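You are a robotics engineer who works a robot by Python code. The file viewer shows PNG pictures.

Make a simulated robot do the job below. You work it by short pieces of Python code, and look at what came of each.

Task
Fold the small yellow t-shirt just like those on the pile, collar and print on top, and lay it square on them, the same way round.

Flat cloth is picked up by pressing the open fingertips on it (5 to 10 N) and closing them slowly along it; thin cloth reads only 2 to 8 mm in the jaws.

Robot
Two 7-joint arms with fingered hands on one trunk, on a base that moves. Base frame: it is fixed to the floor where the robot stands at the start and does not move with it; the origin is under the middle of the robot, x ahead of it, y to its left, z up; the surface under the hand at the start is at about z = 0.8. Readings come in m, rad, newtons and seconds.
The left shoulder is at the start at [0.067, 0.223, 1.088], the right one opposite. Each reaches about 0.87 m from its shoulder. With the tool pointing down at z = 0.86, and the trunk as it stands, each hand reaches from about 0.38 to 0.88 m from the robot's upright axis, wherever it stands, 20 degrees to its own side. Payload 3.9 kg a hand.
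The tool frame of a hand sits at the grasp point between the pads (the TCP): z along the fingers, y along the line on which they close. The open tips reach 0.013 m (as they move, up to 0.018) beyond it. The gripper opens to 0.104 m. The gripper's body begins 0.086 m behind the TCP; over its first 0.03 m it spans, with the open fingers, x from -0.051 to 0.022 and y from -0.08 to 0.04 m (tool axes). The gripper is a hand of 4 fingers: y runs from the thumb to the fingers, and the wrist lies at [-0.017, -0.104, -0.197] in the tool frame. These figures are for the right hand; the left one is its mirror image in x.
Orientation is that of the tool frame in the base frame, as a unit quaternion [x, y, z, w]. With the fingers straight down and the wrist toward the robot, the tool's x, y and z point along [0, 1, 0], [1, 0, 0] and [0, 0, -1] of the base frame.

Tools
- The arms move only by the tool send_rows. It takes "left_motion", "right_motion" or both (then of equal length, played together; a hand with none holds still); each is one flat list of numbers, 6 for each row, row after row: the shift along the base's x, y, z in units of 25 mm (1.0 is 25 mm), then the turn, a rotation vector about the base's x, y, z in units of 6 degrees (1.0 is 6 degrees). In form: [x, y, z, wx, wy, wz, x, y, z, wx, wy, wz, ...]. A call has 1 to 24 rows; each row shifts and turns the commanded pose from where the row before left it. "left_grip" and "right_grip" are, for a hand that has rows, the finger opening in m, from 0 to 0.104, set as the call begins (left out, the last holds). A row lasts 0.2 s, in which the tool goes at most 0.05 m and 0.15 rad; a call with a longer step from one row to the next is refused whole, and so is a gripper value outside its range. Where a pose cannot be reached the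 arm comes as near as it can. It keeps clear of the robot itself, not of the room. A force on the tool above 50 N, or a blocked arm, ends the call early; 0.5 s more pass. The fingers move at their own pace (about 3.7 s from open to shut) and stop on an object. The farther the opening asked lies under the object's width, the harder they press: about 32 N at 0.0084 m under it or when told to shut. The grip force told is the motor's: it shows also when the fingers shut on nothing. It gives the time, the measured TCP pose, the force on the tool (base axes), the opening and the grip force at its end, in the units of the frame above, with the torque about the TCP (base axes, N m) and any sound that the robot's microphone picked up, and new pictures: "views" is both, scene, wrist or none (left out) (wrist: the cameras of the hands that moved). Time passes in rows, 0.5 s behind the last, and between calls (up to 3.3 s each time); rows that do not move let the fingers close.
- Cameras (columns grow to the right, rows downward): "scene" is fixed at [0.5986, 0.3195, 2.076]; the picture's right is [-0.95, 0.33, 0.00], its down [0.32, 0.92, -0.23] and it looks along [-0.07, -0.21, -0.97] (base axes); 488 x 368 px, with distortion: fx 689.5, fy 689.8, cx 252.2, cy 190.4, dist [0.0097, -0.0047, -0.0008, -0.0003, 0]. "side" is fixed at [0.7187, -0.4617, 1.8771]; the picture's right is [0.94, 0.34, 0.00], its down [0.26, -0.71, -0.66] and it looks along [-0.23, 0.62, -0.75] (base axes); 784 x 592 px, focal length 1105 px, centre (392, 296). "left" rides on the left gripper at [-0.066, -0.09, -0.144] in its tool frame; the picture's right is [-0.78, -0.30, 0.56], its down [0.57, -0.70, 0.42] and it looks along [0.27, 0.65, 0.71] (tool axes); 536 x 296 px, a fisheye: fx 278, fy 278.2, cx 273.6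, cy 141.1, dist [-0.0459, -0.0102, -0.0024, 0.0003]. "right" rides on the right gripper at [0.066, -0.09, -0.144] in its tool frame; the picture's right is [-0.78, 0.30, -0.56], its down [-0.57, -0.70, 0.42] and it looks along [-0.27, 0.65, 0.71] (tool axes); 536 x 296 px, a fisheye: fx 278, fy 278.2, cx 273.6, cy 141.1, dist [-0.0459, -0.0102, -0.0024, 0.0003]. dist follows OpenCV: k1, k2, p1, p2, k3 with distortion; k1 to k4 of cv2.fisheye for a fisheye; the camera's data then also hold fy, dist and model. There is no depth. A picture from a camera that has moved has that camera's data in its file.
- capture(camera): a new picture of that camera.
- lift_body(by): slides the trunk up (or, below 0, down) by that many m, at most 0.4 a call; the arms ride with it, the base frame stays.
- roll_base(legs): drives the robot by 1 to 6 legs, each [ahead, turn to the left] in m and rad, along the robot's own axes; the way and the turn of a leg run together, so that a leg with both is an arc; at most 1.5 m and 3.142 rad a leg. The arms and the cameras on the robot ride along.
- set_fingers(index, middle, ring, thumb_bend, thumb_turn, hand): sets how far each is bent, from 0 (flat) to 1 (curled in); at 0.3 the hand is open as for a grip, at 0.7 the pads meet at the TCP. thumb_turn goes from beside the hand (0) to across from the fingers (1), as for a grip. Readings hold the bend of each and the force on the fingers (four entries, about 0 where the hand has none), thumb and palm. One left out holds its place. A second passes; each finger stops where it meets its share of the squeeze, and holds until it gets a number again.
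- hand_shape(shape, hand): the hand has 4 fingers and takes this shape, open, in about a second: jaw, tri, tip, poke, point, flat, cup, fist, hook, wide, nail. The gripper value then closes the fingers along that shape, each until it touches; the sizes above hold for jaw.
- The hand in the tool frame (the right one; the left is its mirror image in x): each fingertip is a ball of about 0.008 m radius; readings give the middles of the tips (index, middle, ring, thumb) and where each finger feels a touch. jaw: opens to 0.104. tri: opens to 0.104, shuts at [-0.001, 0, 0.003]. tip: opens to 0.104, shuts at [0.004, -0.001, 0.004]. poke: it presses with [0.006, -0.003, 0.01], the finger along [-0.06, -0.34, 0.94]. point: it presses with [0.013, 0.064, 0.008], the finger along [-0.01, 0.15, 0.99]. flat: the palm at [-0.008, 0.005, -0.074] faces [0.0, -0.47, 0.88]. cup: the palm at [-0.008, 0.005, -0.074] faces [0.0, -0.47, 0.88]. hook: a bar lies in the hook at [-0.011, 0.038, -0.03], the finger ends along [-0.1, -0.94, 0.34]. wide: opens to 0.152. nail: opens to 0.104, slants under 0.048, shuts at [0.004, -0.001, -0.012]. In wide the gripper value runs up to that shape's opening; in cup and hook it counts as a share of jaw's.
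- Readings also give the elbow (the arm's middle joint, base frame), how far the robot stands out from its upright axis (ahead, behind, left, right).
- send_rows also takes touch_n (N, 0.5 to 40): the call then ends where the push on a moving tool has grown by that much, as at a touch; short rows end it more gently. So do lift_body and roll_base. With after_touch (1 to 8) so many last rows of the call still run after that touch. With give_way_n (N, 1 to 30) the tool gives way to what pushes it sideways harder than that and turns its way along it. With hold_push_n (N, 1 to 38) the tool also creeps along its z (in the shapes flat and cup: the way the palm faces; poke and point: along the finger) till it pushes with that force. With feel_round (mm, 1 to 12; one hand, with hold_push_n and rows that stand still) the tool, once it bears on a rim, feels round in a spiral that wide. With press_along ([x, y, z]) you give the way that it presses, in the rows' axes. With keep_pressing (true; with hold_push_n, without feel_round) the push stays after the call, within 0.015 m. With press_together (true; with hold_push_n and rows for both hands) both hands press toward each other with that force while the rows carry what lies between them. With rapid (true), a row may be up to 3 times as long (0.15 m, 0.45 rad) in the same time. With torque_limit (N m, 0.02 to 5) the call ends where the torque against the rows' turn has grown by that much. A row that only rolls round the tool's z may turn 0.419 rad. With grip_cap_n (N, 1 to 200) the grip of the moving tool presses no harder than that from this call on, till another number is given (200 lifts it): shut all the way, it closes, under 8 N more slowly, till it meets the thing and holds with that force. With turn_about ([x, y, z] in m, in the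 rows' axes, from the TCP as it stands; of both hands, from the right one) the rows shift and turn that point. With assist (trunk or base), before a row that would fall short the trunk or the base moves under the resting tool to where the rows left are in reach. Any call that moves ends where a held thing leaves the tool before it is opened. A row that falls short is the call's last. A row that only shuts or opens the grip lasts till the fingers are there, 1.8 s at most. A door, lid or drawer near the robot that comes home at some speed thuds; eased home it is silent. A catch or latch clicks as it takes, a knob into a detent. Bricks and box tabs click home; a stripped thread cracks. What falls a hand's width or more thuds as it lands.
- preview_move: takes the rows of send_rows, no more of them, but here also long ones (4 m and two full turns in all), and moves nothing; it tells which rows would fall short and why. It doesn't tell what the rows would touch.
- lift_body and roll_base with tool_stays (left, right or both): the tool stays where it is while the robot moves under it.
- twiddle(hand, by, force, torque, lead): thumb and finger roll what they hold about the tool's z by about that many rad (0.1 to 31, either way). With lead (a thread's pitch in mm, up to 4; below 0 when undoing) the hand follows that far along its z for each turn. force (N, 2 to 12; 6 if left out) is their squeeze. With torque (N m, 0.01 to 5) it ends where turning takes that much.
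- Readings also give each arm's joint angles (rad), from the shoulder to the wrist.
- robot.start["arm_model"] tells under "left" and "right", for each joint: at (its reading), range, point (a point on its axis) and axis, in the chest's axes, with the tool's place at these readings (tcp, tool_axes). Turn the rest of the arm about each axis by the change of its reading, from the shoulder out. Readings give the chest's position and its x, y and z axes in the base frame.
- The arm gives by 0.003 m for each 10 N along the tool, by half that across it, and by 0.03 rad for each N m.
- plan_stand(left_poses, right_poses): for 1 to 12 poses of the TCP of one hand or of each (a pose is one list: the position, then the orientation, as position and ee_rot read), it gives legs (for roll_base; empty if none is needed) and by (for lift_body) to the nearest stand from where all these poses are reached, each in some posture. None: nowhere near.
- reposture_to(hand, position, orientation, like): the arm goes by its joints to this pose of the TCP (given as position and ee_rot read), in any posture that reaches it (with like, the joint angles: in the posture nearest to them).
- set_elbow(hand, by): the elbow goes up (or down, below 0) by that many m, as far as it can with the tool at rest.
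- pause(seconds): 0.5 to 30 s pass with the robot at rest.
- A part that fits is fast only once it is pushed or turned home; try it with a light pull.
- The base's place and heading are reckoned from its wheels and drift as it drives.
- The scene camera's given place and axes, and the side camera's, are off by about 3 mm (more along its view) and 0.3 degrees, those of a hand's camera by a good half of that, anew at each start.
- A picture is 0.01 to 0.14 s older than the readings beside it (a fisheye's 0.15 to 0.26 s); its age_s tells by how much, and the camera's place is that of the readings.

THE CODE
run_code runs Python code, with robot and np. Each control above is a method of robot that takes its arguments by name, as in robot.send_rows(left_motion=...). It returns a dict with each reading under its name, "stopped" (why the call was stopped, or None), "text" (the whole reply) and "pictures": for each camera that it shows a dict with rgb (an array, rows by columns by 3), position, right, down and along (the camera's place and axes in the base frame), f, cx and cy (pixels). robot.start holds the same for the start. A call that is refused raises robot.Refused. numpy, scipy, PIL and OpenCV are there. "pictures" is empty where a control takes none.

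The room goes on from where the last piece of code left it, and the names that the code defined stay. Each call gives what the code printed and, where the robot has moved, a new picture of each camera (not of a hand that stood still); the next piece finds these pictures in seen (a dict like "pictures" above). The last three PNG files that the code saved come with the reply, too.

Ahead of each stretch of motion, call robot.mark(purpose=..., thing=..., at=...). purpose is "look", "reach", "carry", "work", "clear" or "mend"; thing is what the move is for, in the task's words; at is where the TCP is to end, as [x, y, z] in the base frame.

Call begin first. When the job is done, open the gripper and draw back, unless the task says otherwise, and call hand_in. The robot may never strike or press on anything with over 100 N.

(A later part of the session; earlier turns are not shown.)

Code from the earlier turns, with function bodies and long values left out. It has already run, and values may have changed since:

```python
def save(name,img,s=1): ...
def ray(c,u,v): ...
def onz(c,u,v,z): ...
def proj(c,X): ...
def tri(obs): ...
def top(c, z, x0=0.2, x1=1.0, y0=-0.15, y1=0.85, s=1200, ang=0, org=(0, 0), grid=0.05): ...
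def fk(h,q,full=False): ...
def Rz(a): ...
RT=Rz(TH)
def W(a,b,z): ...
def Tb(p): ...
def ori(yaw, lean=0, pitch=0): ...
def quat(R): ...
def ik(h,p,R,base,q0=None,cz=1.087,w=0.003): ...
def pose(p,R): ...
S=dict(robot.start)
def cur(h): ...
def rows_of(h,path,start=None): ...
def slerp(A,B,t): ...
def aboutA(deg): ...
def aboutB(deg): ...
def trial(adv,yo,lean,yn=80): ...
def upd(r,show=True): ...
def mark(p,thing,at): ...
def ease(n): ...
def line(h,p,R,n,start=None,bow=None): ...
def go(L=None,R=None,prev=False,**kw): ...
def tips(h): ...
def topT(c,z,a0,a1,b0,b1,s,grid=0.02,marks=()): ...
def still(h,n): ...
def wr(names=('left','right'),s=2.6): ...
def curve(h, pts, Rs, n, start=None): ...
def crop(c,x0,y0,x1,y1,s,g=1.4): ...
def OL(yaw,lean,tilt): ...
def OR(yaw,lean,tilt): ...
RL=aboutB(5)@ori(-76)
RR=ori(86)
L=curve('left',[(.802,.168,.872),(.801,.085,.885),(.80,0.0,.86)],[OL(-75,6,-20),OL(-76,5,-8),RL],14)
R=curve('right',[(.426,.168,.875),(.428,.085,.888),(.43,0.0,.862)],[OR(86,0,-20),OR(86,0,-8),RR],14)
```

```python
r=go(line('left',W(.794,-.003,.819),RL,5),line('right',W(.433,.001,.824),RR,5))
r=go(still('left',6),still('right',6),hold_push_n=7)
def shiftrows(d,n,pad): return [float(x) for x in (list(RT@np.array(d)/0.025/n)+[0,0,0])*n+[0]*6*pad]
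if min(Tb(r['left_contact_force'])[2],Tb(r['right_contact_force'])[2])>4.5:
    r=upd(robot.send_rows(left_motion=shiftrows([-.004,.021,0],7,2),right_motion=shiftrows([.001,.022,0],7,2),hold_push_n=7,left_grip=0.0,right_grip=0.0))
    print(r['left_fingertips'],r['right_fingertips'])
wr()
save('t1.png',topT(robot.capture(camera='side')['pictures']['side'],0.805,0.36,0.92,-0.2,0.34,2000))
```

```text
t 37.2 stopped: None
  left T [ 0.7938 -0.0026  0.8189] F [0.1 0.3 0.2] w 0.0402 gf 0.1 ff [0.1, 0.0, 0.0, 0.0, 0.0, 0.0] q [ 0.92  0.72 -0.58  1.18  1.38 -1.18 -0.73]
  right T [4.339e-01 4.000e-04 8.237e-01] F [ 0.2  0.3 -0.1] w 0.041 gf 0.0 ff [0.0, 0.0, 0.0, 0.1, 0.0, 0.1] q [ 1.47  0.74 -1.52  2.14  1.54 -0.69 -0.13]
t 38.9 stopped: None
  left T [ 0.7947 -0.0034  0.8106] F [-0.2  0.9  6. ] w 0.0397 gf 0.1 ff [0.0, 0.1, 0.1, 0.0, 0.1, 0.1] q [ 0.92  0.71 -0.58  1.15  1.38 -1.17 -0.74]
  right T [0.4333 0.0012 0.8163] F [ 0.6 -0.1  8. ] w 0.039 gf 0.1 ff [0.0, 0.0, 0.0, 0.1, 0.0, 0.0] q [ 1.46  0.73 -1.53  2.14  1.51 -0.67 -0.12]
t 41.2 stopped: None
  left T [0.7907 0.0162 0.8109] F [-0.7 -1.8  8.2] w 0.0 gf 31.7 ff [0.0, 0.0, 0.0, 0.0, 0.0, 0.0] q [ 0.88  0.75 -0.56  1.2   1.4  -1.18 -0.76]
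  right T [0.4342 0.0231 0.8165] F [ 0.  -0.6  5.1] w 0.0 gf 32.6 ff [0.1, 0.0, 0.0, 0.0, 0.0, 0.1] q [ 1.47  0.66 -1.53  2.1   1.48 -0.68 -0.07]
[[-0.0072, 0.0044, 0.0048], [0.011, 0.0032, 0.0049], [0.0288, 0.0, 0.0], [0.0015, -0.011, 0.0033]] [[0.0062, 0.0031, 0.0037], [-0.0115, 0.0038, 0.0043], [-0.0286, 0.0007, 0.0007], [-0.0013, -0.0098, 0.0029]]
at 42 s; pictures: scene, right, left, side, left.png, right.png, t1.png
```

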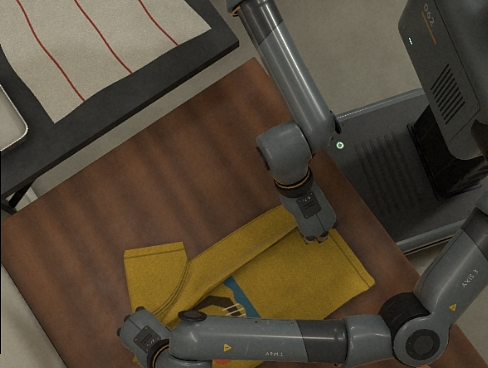

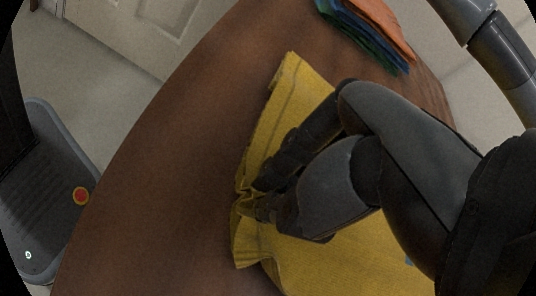

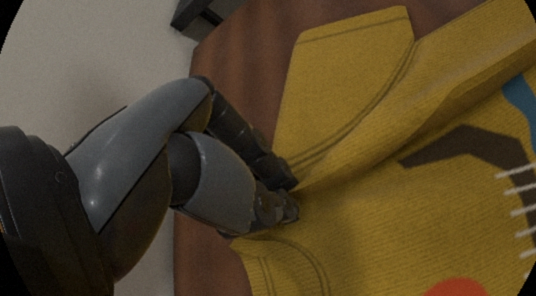

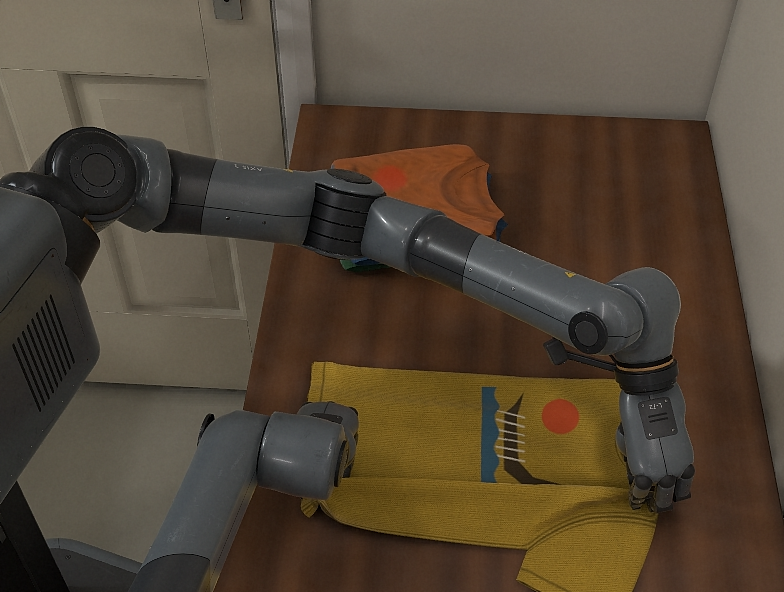

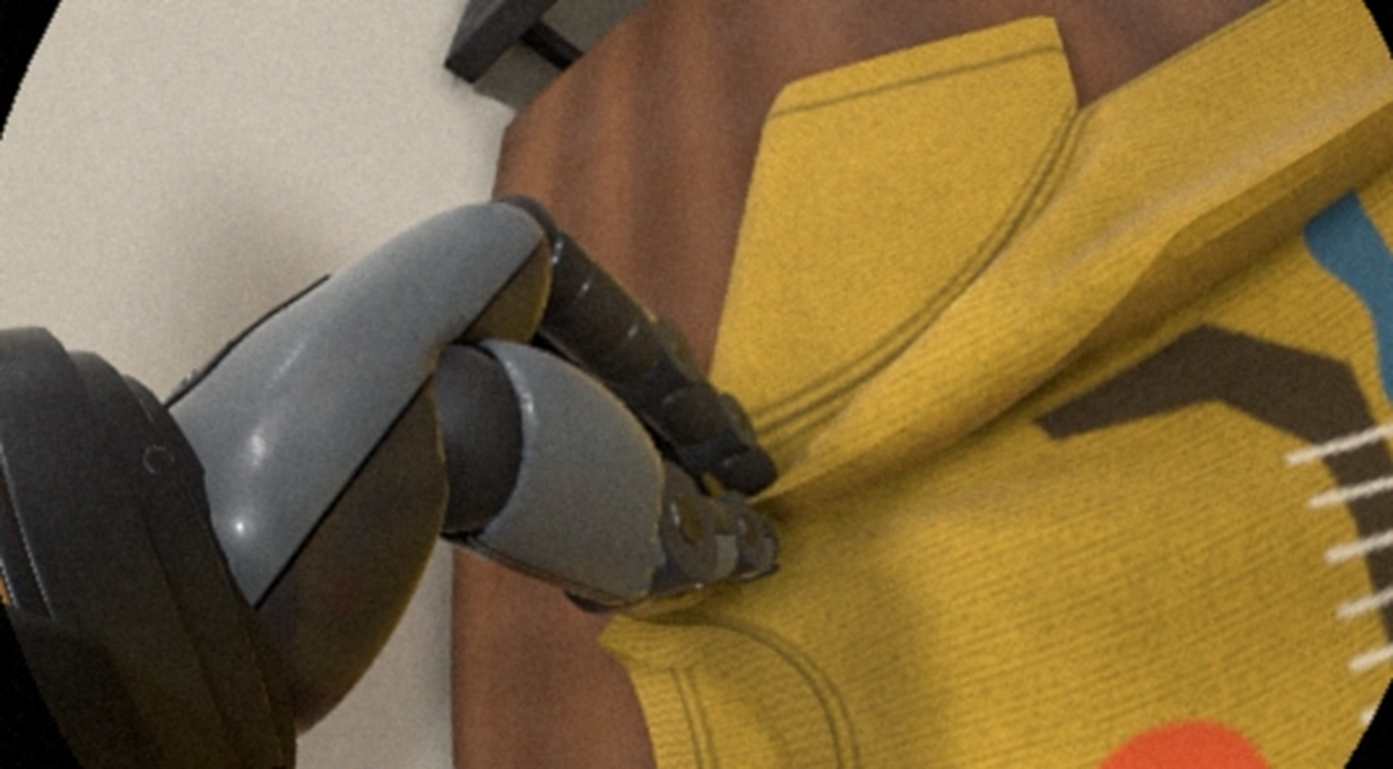

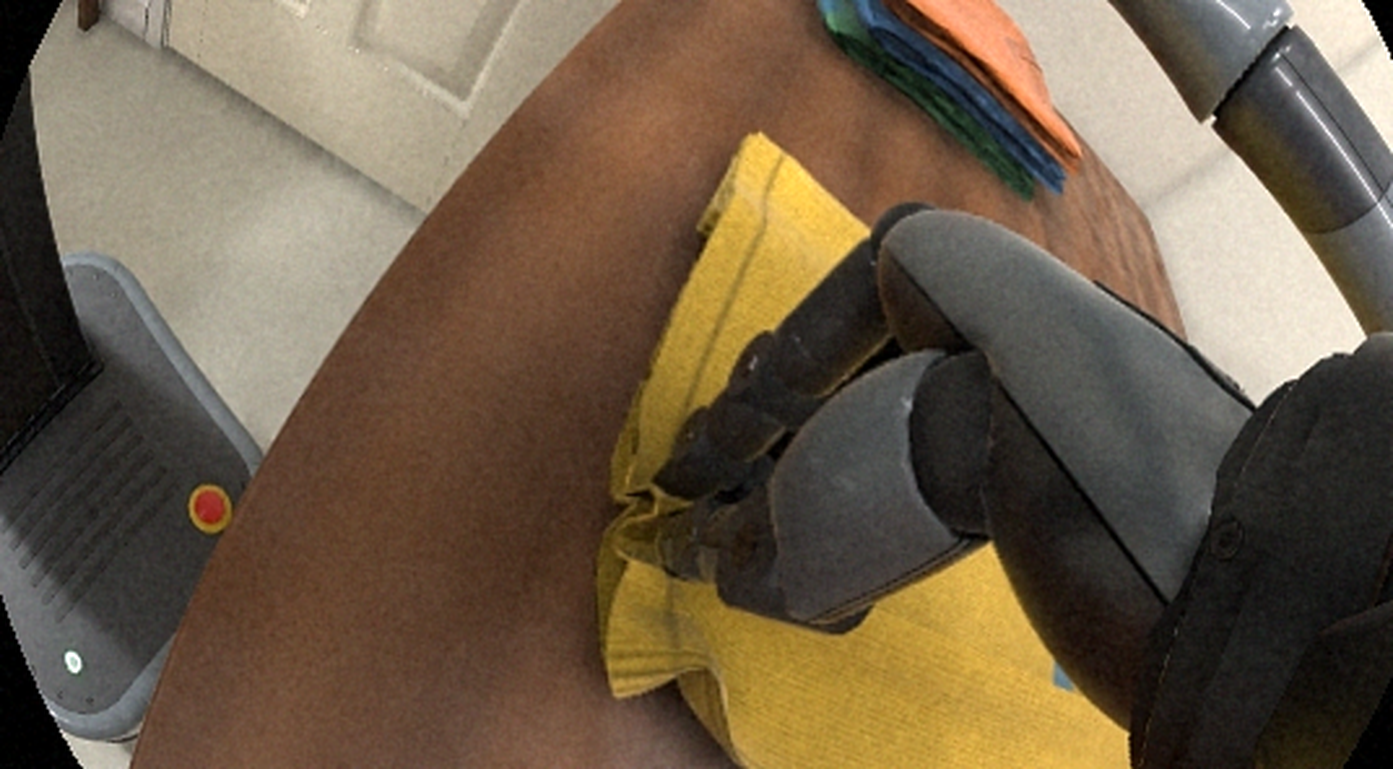

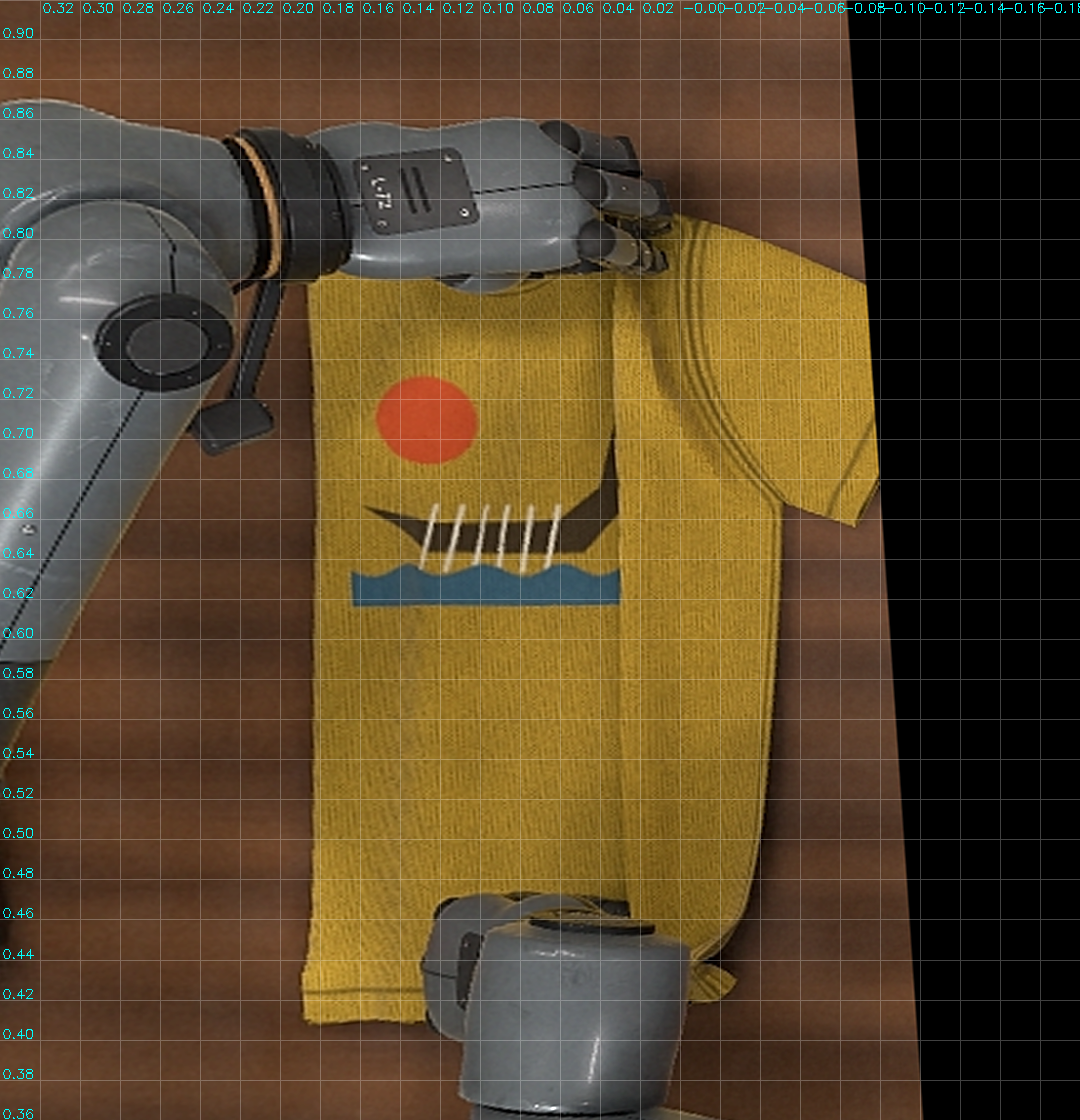

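```python
Lp=[(.786,.052,.872),(.777,.102,.927),(.768,.152,.964)];Lr=[OL(-76,7,8),OL(-76,9,18),OL(-76,12,28)]
Rp=[(.430,.048,.858),(.425,.074,.888),(.418,.098,.910)];Rr=[OR(88,1,8),OR(90,3,16),OR(92,5,24)]
Lp2=[(.776,.115,.925),(.785,.07,.878),(.792,.035,.845),(.794,.014,.821)];Lr2=[OL(-76,12,30)]*4
Rp2=[(.422,.085,.885),(.428,.06,.86),(.433,.035,.84),(.435,.018,.826)];Rr2=[OR(90,3,25)]*4
print([round(np.linalg.norm(np.array(a)-b),4) for a,b in zip(Lp+Lp2,Rp+Rp2)])
go(curve('left',Lp+Lp2,Lr+Lr2,24),curve('right',Rp+Rp2,Rr+Rr2,24),prev=True)
q=np.array(S['right_joint angles']);bs=(S['chest position'][0],0,0)
for p,R in zip(Rp+Rp2,Rr+Rr2):
    q,e=ik('right',W(*p),R,bs,q);print(q.round(2),fk('right',q,True)[2][3].round(2))
```

```text
[np.float64(0.3563), np.float64(0.3553), np.float64(0.3582), np.float64(0.3575), np.float64(0.3576), np.float64(0.359), np.float64(0.3591)]
every row is in reach
left fingertips at the last pose, as now bent (base frame): [[0.755, 0.229, 0.808], [0.77, 0.24, 0.812], [0.784, 0.248, 0.821], [0.754, 0.244, 0.817]]
right fingertips at the last pose, as now bent (base frame): [[0.406, 0.14, 0.821], [0.423, 0.145, 0.821], [0.442, 0.146, 0.823], [0.417, 0.131, 0.816]]
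[ 1.45  0.69 -1.44  2.13  1.55 -0.62 -0.13] [ 0.37 -0.3   0.01]
[ 1.42  0.69 -1.38  2.16  1.57 -0.54 -0.18] [ 0.37 -0.31  0.01]
[ 1.37  0.67 -1.33  2.16  1.6  -0.46 -0.27] [ 0.37 -0.31 -0.01]
[ 1.31  0.69 -1.36  2.16  1.6  -0.43 -0.31] [ 0.36 -0.32 -0.02]
[ 1.23  0.74 -1.34  2.15  1.69 -0.45 -0.47] [ 0.35 -0.34 -0.04]
[ 1.15  0.78 -1.31  2.13  1.77 -0.49 -0.62] [ 0.34 -0.35 -0.05]
[ 1.1   0.81 -1.29  2.12  1.82 -0.52 -0.72] [ 0.33 -0.36 -0.06]
at 42 s; pictures: scene, side
```

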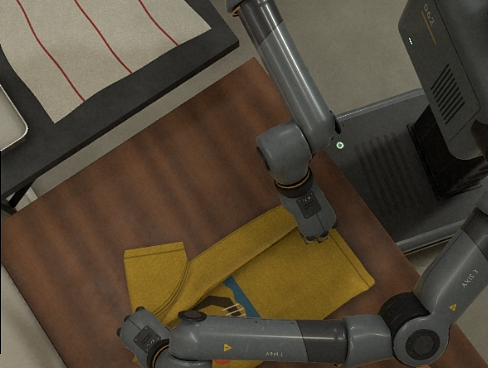

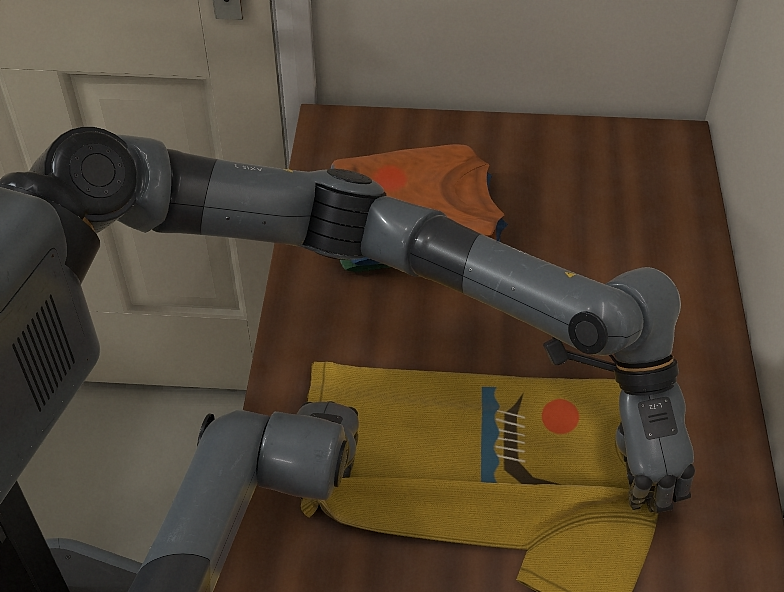

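```python
mark('work','yellow t-shirt, fold its right side under',W(.794,.014,.82))
up=lambda ps,d:[(a,b,z+d) for a,b,z in ps]
r=go(curve('left',up(Lp,.005),Lr,16),curve('right',up(Rp,.003),Rr,16))
wr()
save('t3.png',crop(robot.capture(camera='side')['pictures']['side'],260,280,740,592,3))
```

```text
t 45.7 stopped: None
  left T [0.7675 0.1535 0.9642] F [-0.4 -0.2 -0.1] w 0.0 gf 31.9 ff [0.0, 0.0, 0.1, 0.0, 0.0, 0.1] q [ 1.06  1.04 -0.6   1.4   1.29 -1.66 -0.6 ]
  right T [0.4185 0.0977 0.9099] F [0.2 0.6 0.2] w 0.0 gf 32.1 ff [0.0, 0.0, 0.0, 0.0, 0.0, 0.0] q [ 1.37  0.67 -1.33  2.16  1.61 -0.46 -0.27]
at 46 s; pictures: scene, right, left, side, left.png, right.png, t3.png
```

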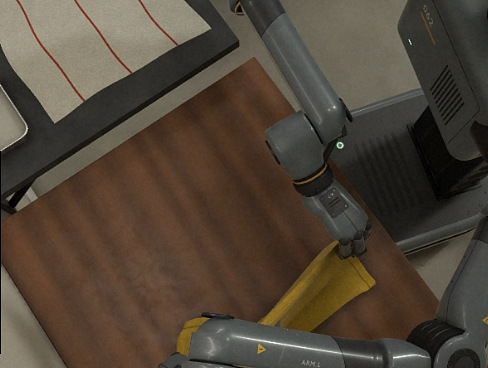

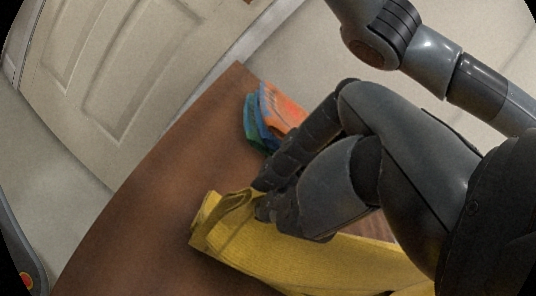

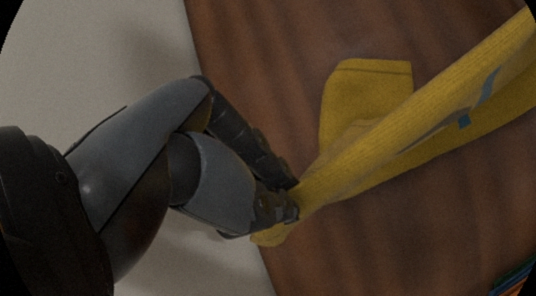

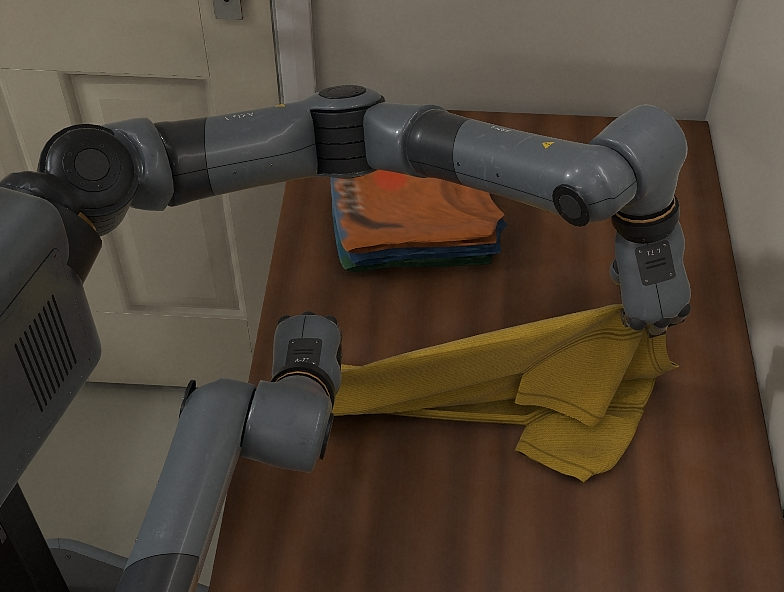

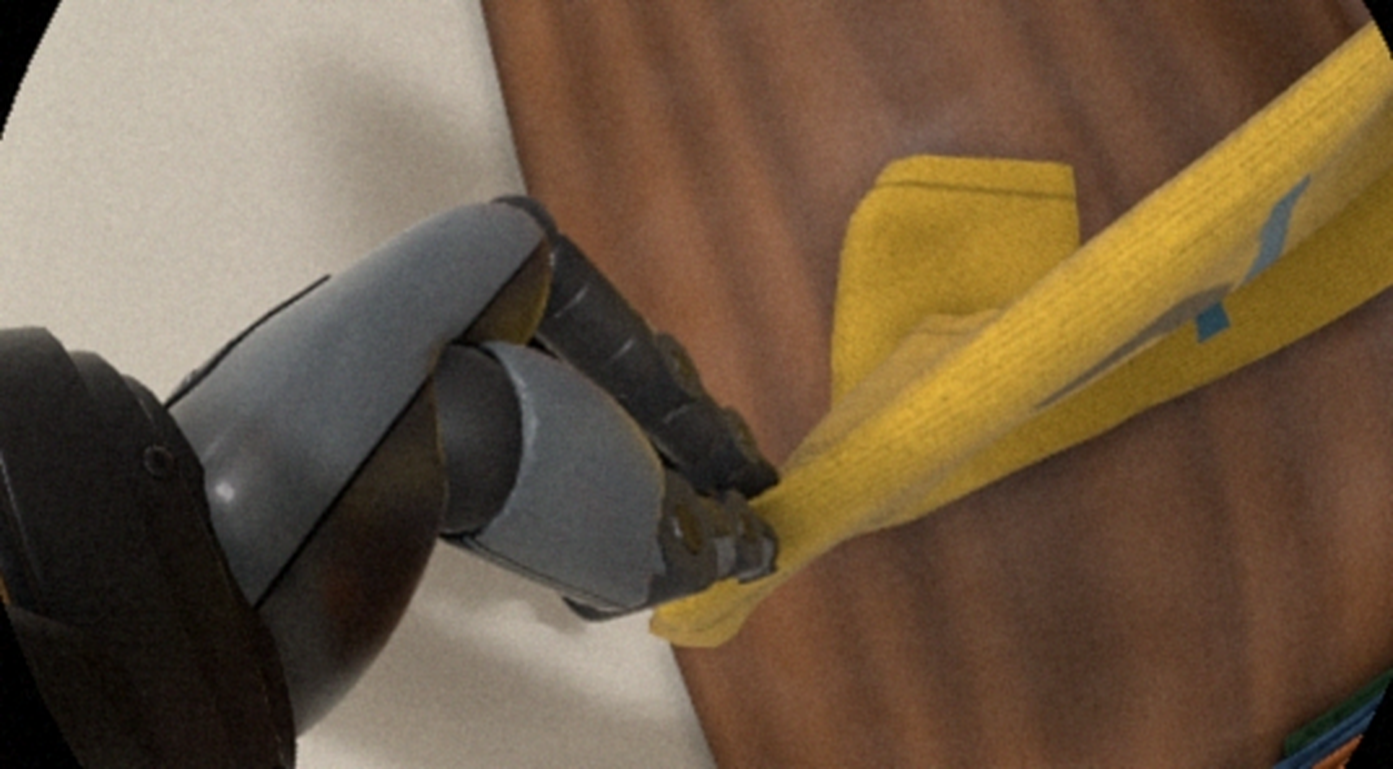

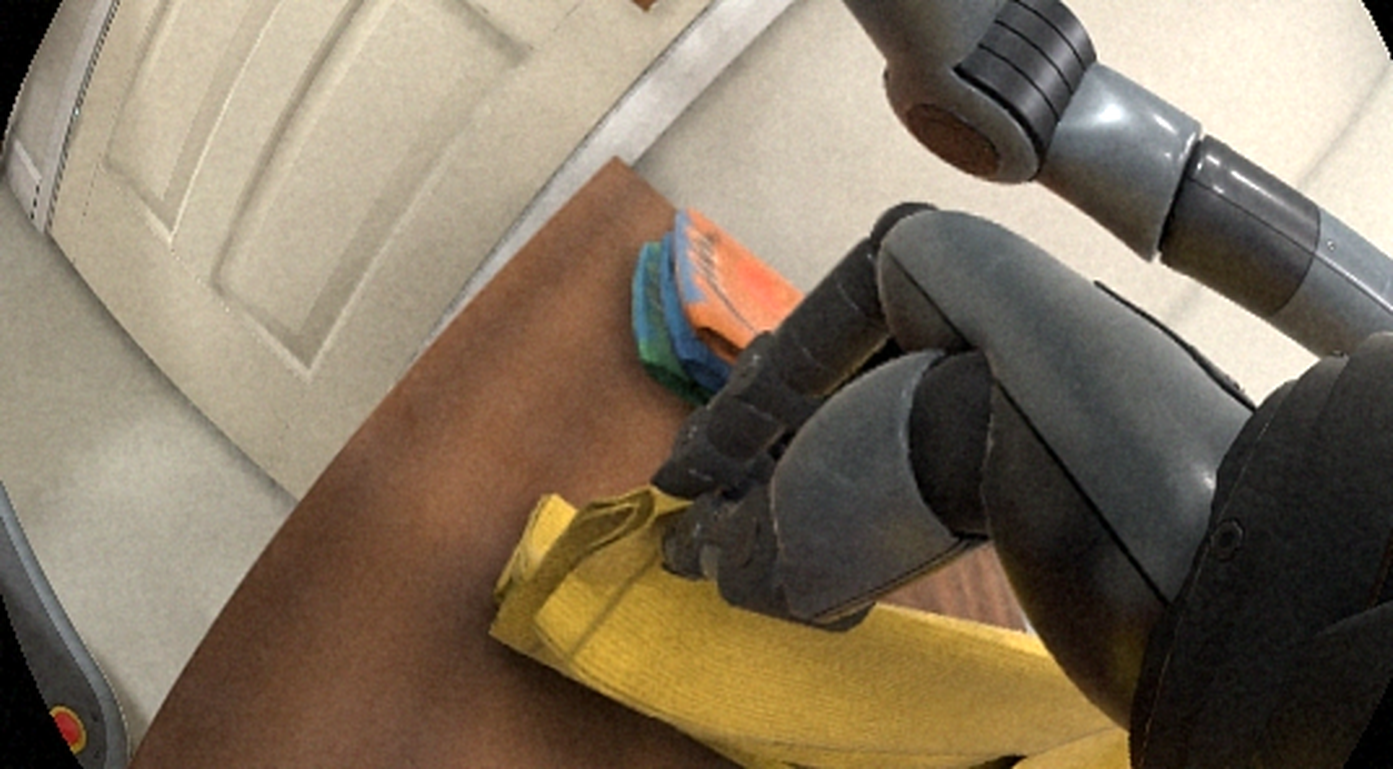

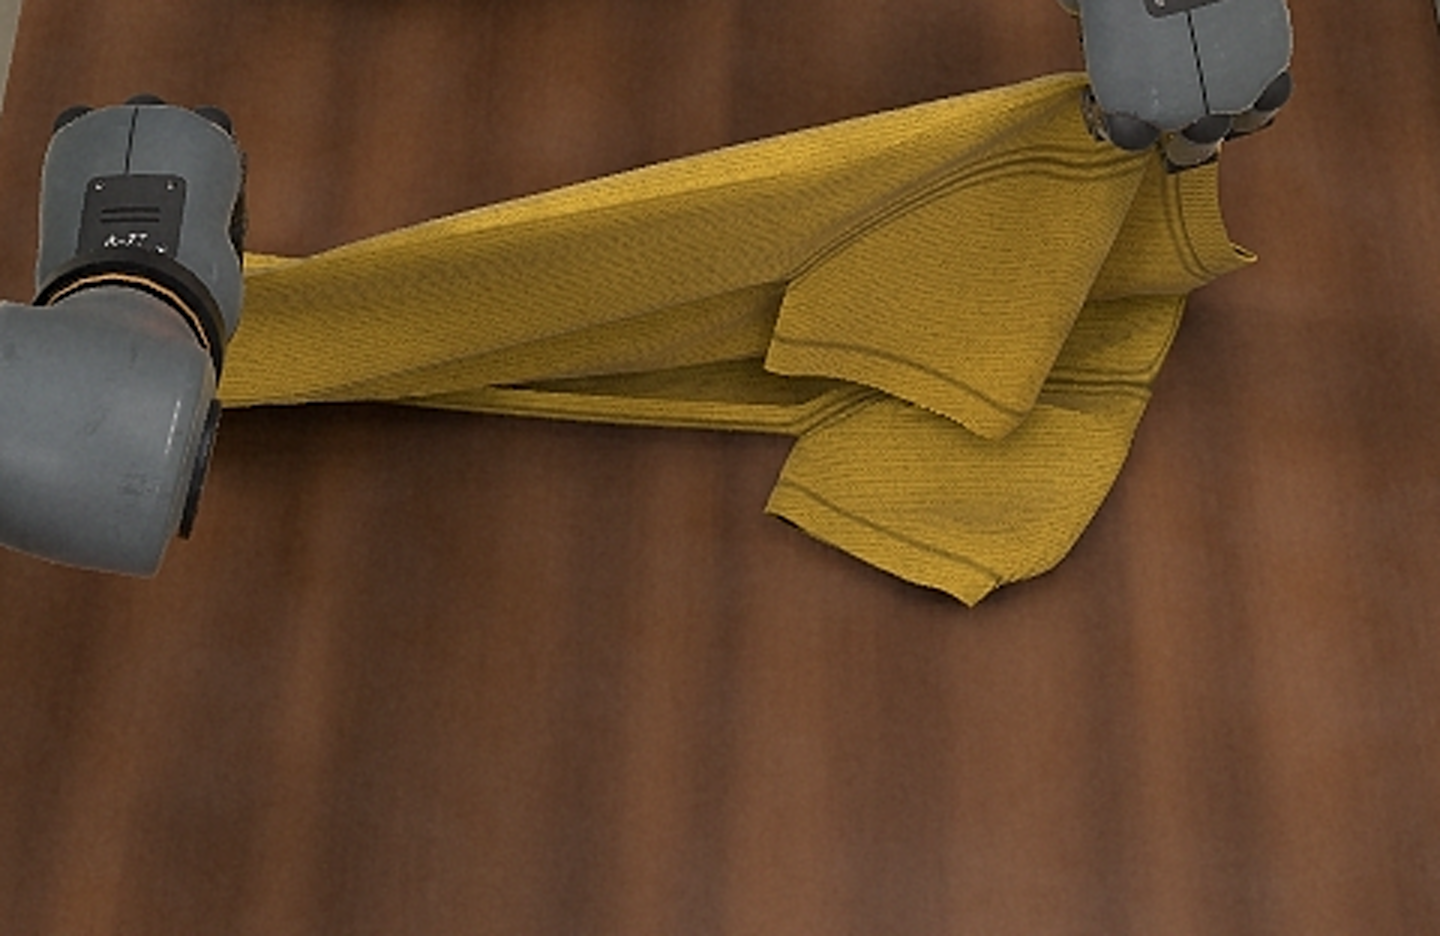

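```python
cs={n:robot.capture(camera=n)['pictures'][n] for n in('side','left','right','scene')}
print(Tb(S['left_position']).round(4),Tb(S['right_position']).round(4))
print('sleeve R tip',[ (Tb(X).round(3),e) for X,e in [tri([(cs['side'],260+997/3,280+440/3),(cs['left'],925/2.6,316/2.6)])]])
for nm,(u,v) in {'slvL tip':(260+973/3,280+606/3),'slvL low':(260+766/3,280+511/3),'armpitL':(260+800/3,280+435/3),'seamL':(260+450/3,280+412/3)}.items():
    print(nm,Tb(onz(cs['side'],u,v,0.806)).round(3))
for nm,(u,v) in {'slvR tip':(260+997/3,280+440/3),'slvR low':(260+765/3,280+372/3),'armpitR':(260+787/3,280+285/3),'edge mid':(260+500/3,280+358/3)}.items():
    print(nm,[Tb(onz(cs['side'],u,v,z)).round(3) for z in(.81,.83,.85,.87,.89)])
save('t1.png',crop(cs['side'],260,280,740,592,3))
save('t2.png',crop(cs['right'],140,140,460,296,4.5))
save('t3.png',crop(cs['scene'],140,200,420,368,5))
```

```text
[0.7675 0.1535 0.9642] [0.4185 0.0977 0.9099]
sleeve R tip [(array([0.742, 0.11 , 0.809]), [0.0044, 0.0044])]
slvL tip [0.734 0.037 0.806]
slvL low [0.657 0.074 0.806]
armpitL [0.67  0.11  0.806]
seamL [0.533 0.112 0.806]
slvR tip [array([0.746, 0.11 , 0.81 ]), array([0.743, 0.096, 0.83 ]), array([0.74 , 0.082, 0.85 ]), array([0.736, 0.068, 0.87 ]), array([0.733, 0.054, 0.89 ])]
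slvR low [array([0.657, 0.137, 0.81 ]), array([0.655, 0.122, 0.83 ]), array([0.653, 0.107, 0.85 ]), array([0.651, 0.093, 0.87 ]), array([0.65 , 0.078, 0.89 ])]
armpitR [array([0.666, 0.18 , 0.81 ]), array([0.664, 0.165, 0.83 ]), array([0.662, 0.15 , 0.85 ]), array([0.66 , 0.134, 0.87 ]), array([0.658, 0.119, 0.89 ])]
edge mid [array([0.552, 0.136, 0.81 ]), array([0.552, 0.122, 0.83 ]), array([0.552, 0.107, 0.85 ]), array([0.552, 0.092, 0.87 ]), array([0.553, 0.078, 0.89 ])]
at 46 s; pictures: t1.png, t2.png, t3.png
```

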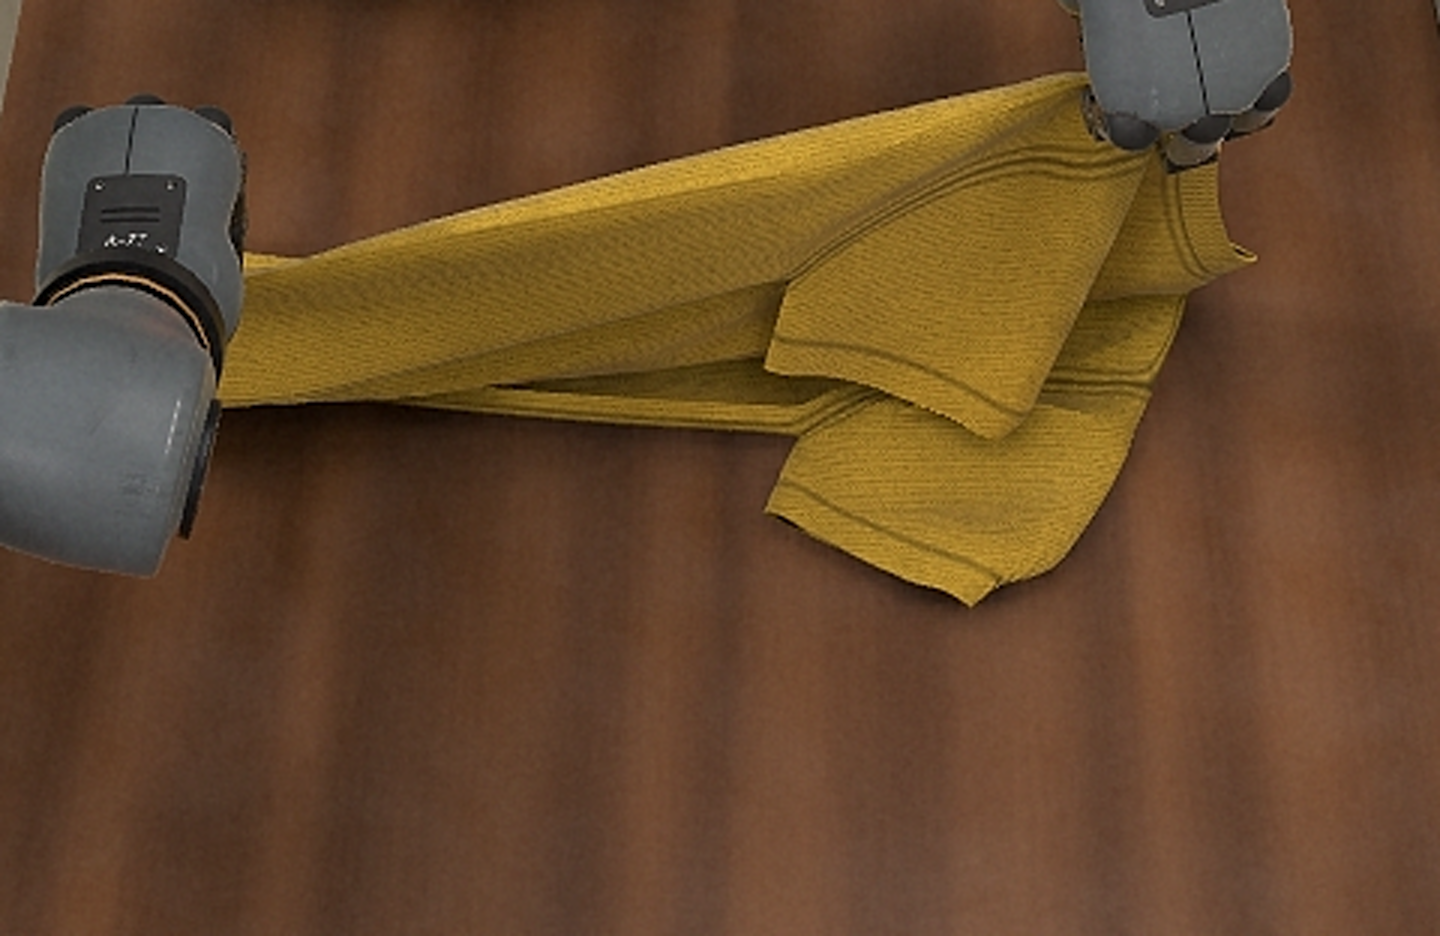

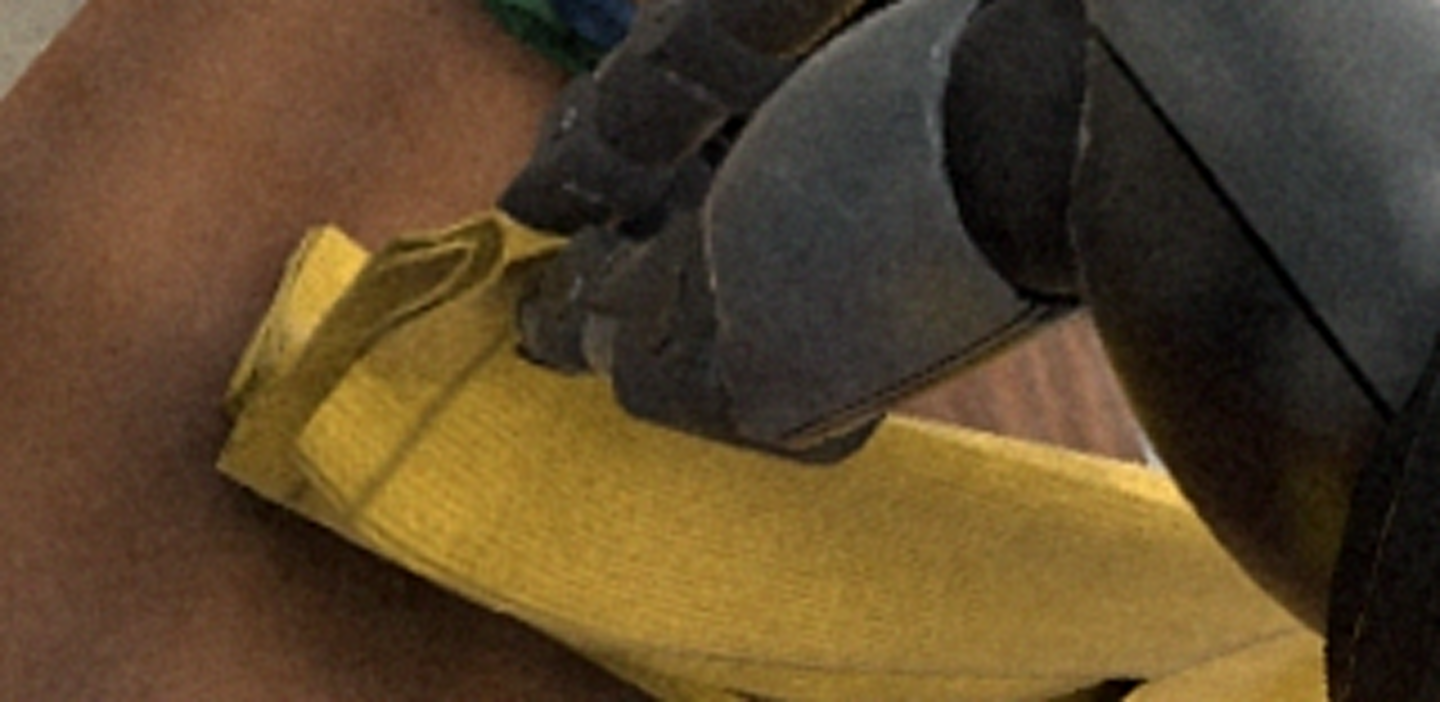

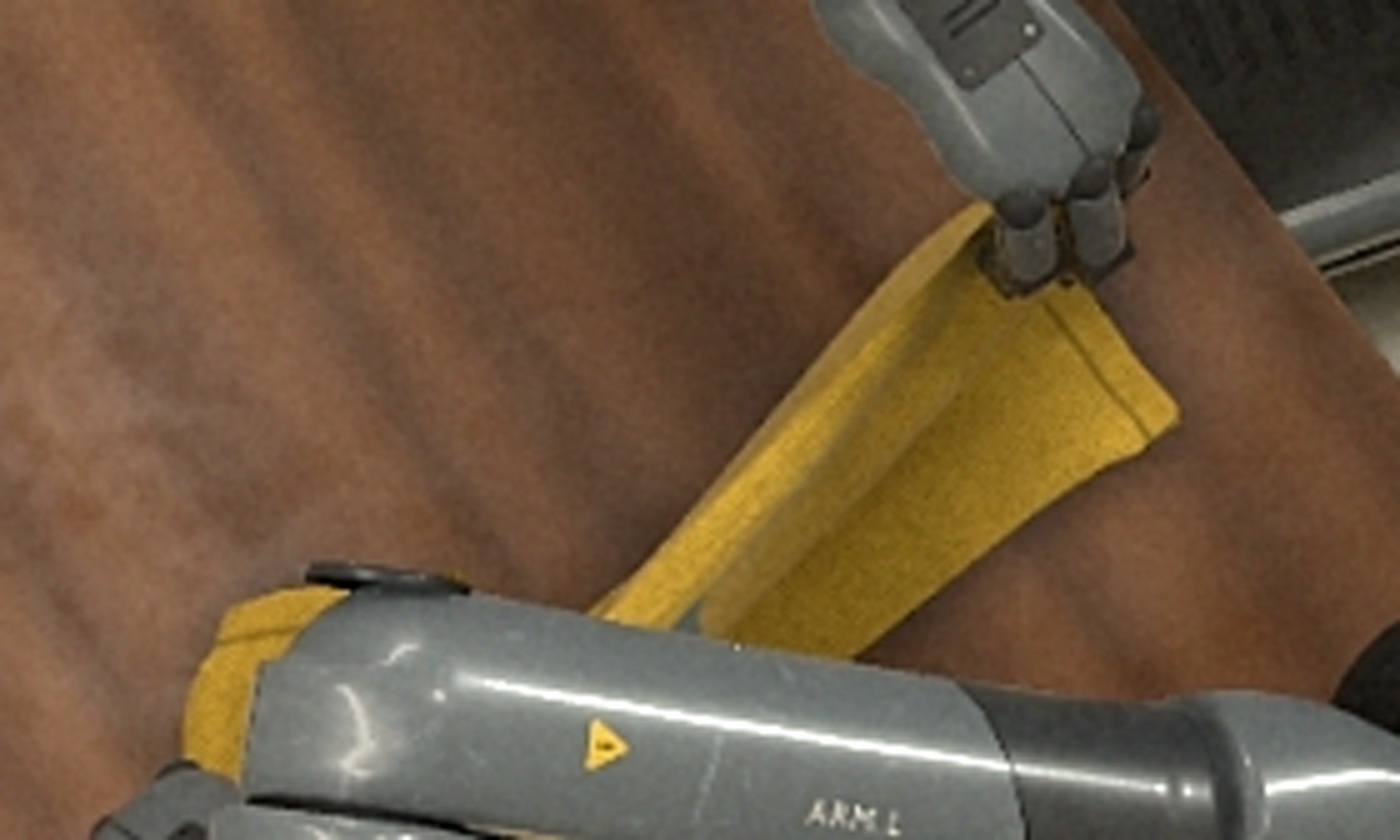

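```python
mark('work','yellow t-shirt, fold its right side under',W(.794,.014,.82))
def side3(box=(260,280,740,592),s=3): save('t3.png',crop(robot.capture(camera='side')['pictures']['side'],*box,s))
r=go(curve('left',[(.775,.108,.932)],[OL(-78,12,33)],7),curve('right',[(.422,.084,.890)],[OR(91,4,28)],7))
wr();side3()
```

```text
t 47.9 stopped: None
  left T [0.776  0.1078 0.9319] F [-0.4  0.2 -0.3] w 0.0 gf 31.8 ff [0.0, 0.0, 0.1, 0.0, 0.0, 0.0] q [ 1.13  0.9  -0.72  1.32  1.2  -1.65 -0.57]
  right T [0.4225 0.084  0.8903] F [-0.2  0.8  0.1] w 0.0 gf 31.7 ff [0.1, 0.1, 0.0, 0.0, 0.0, 0.0] q [ 1.27  0.7  -1.32  2.16  1.67 -0.43 -0.42]
at 48 s; pictures: scene, right, left, side, left.png, right.png, t3.png
```

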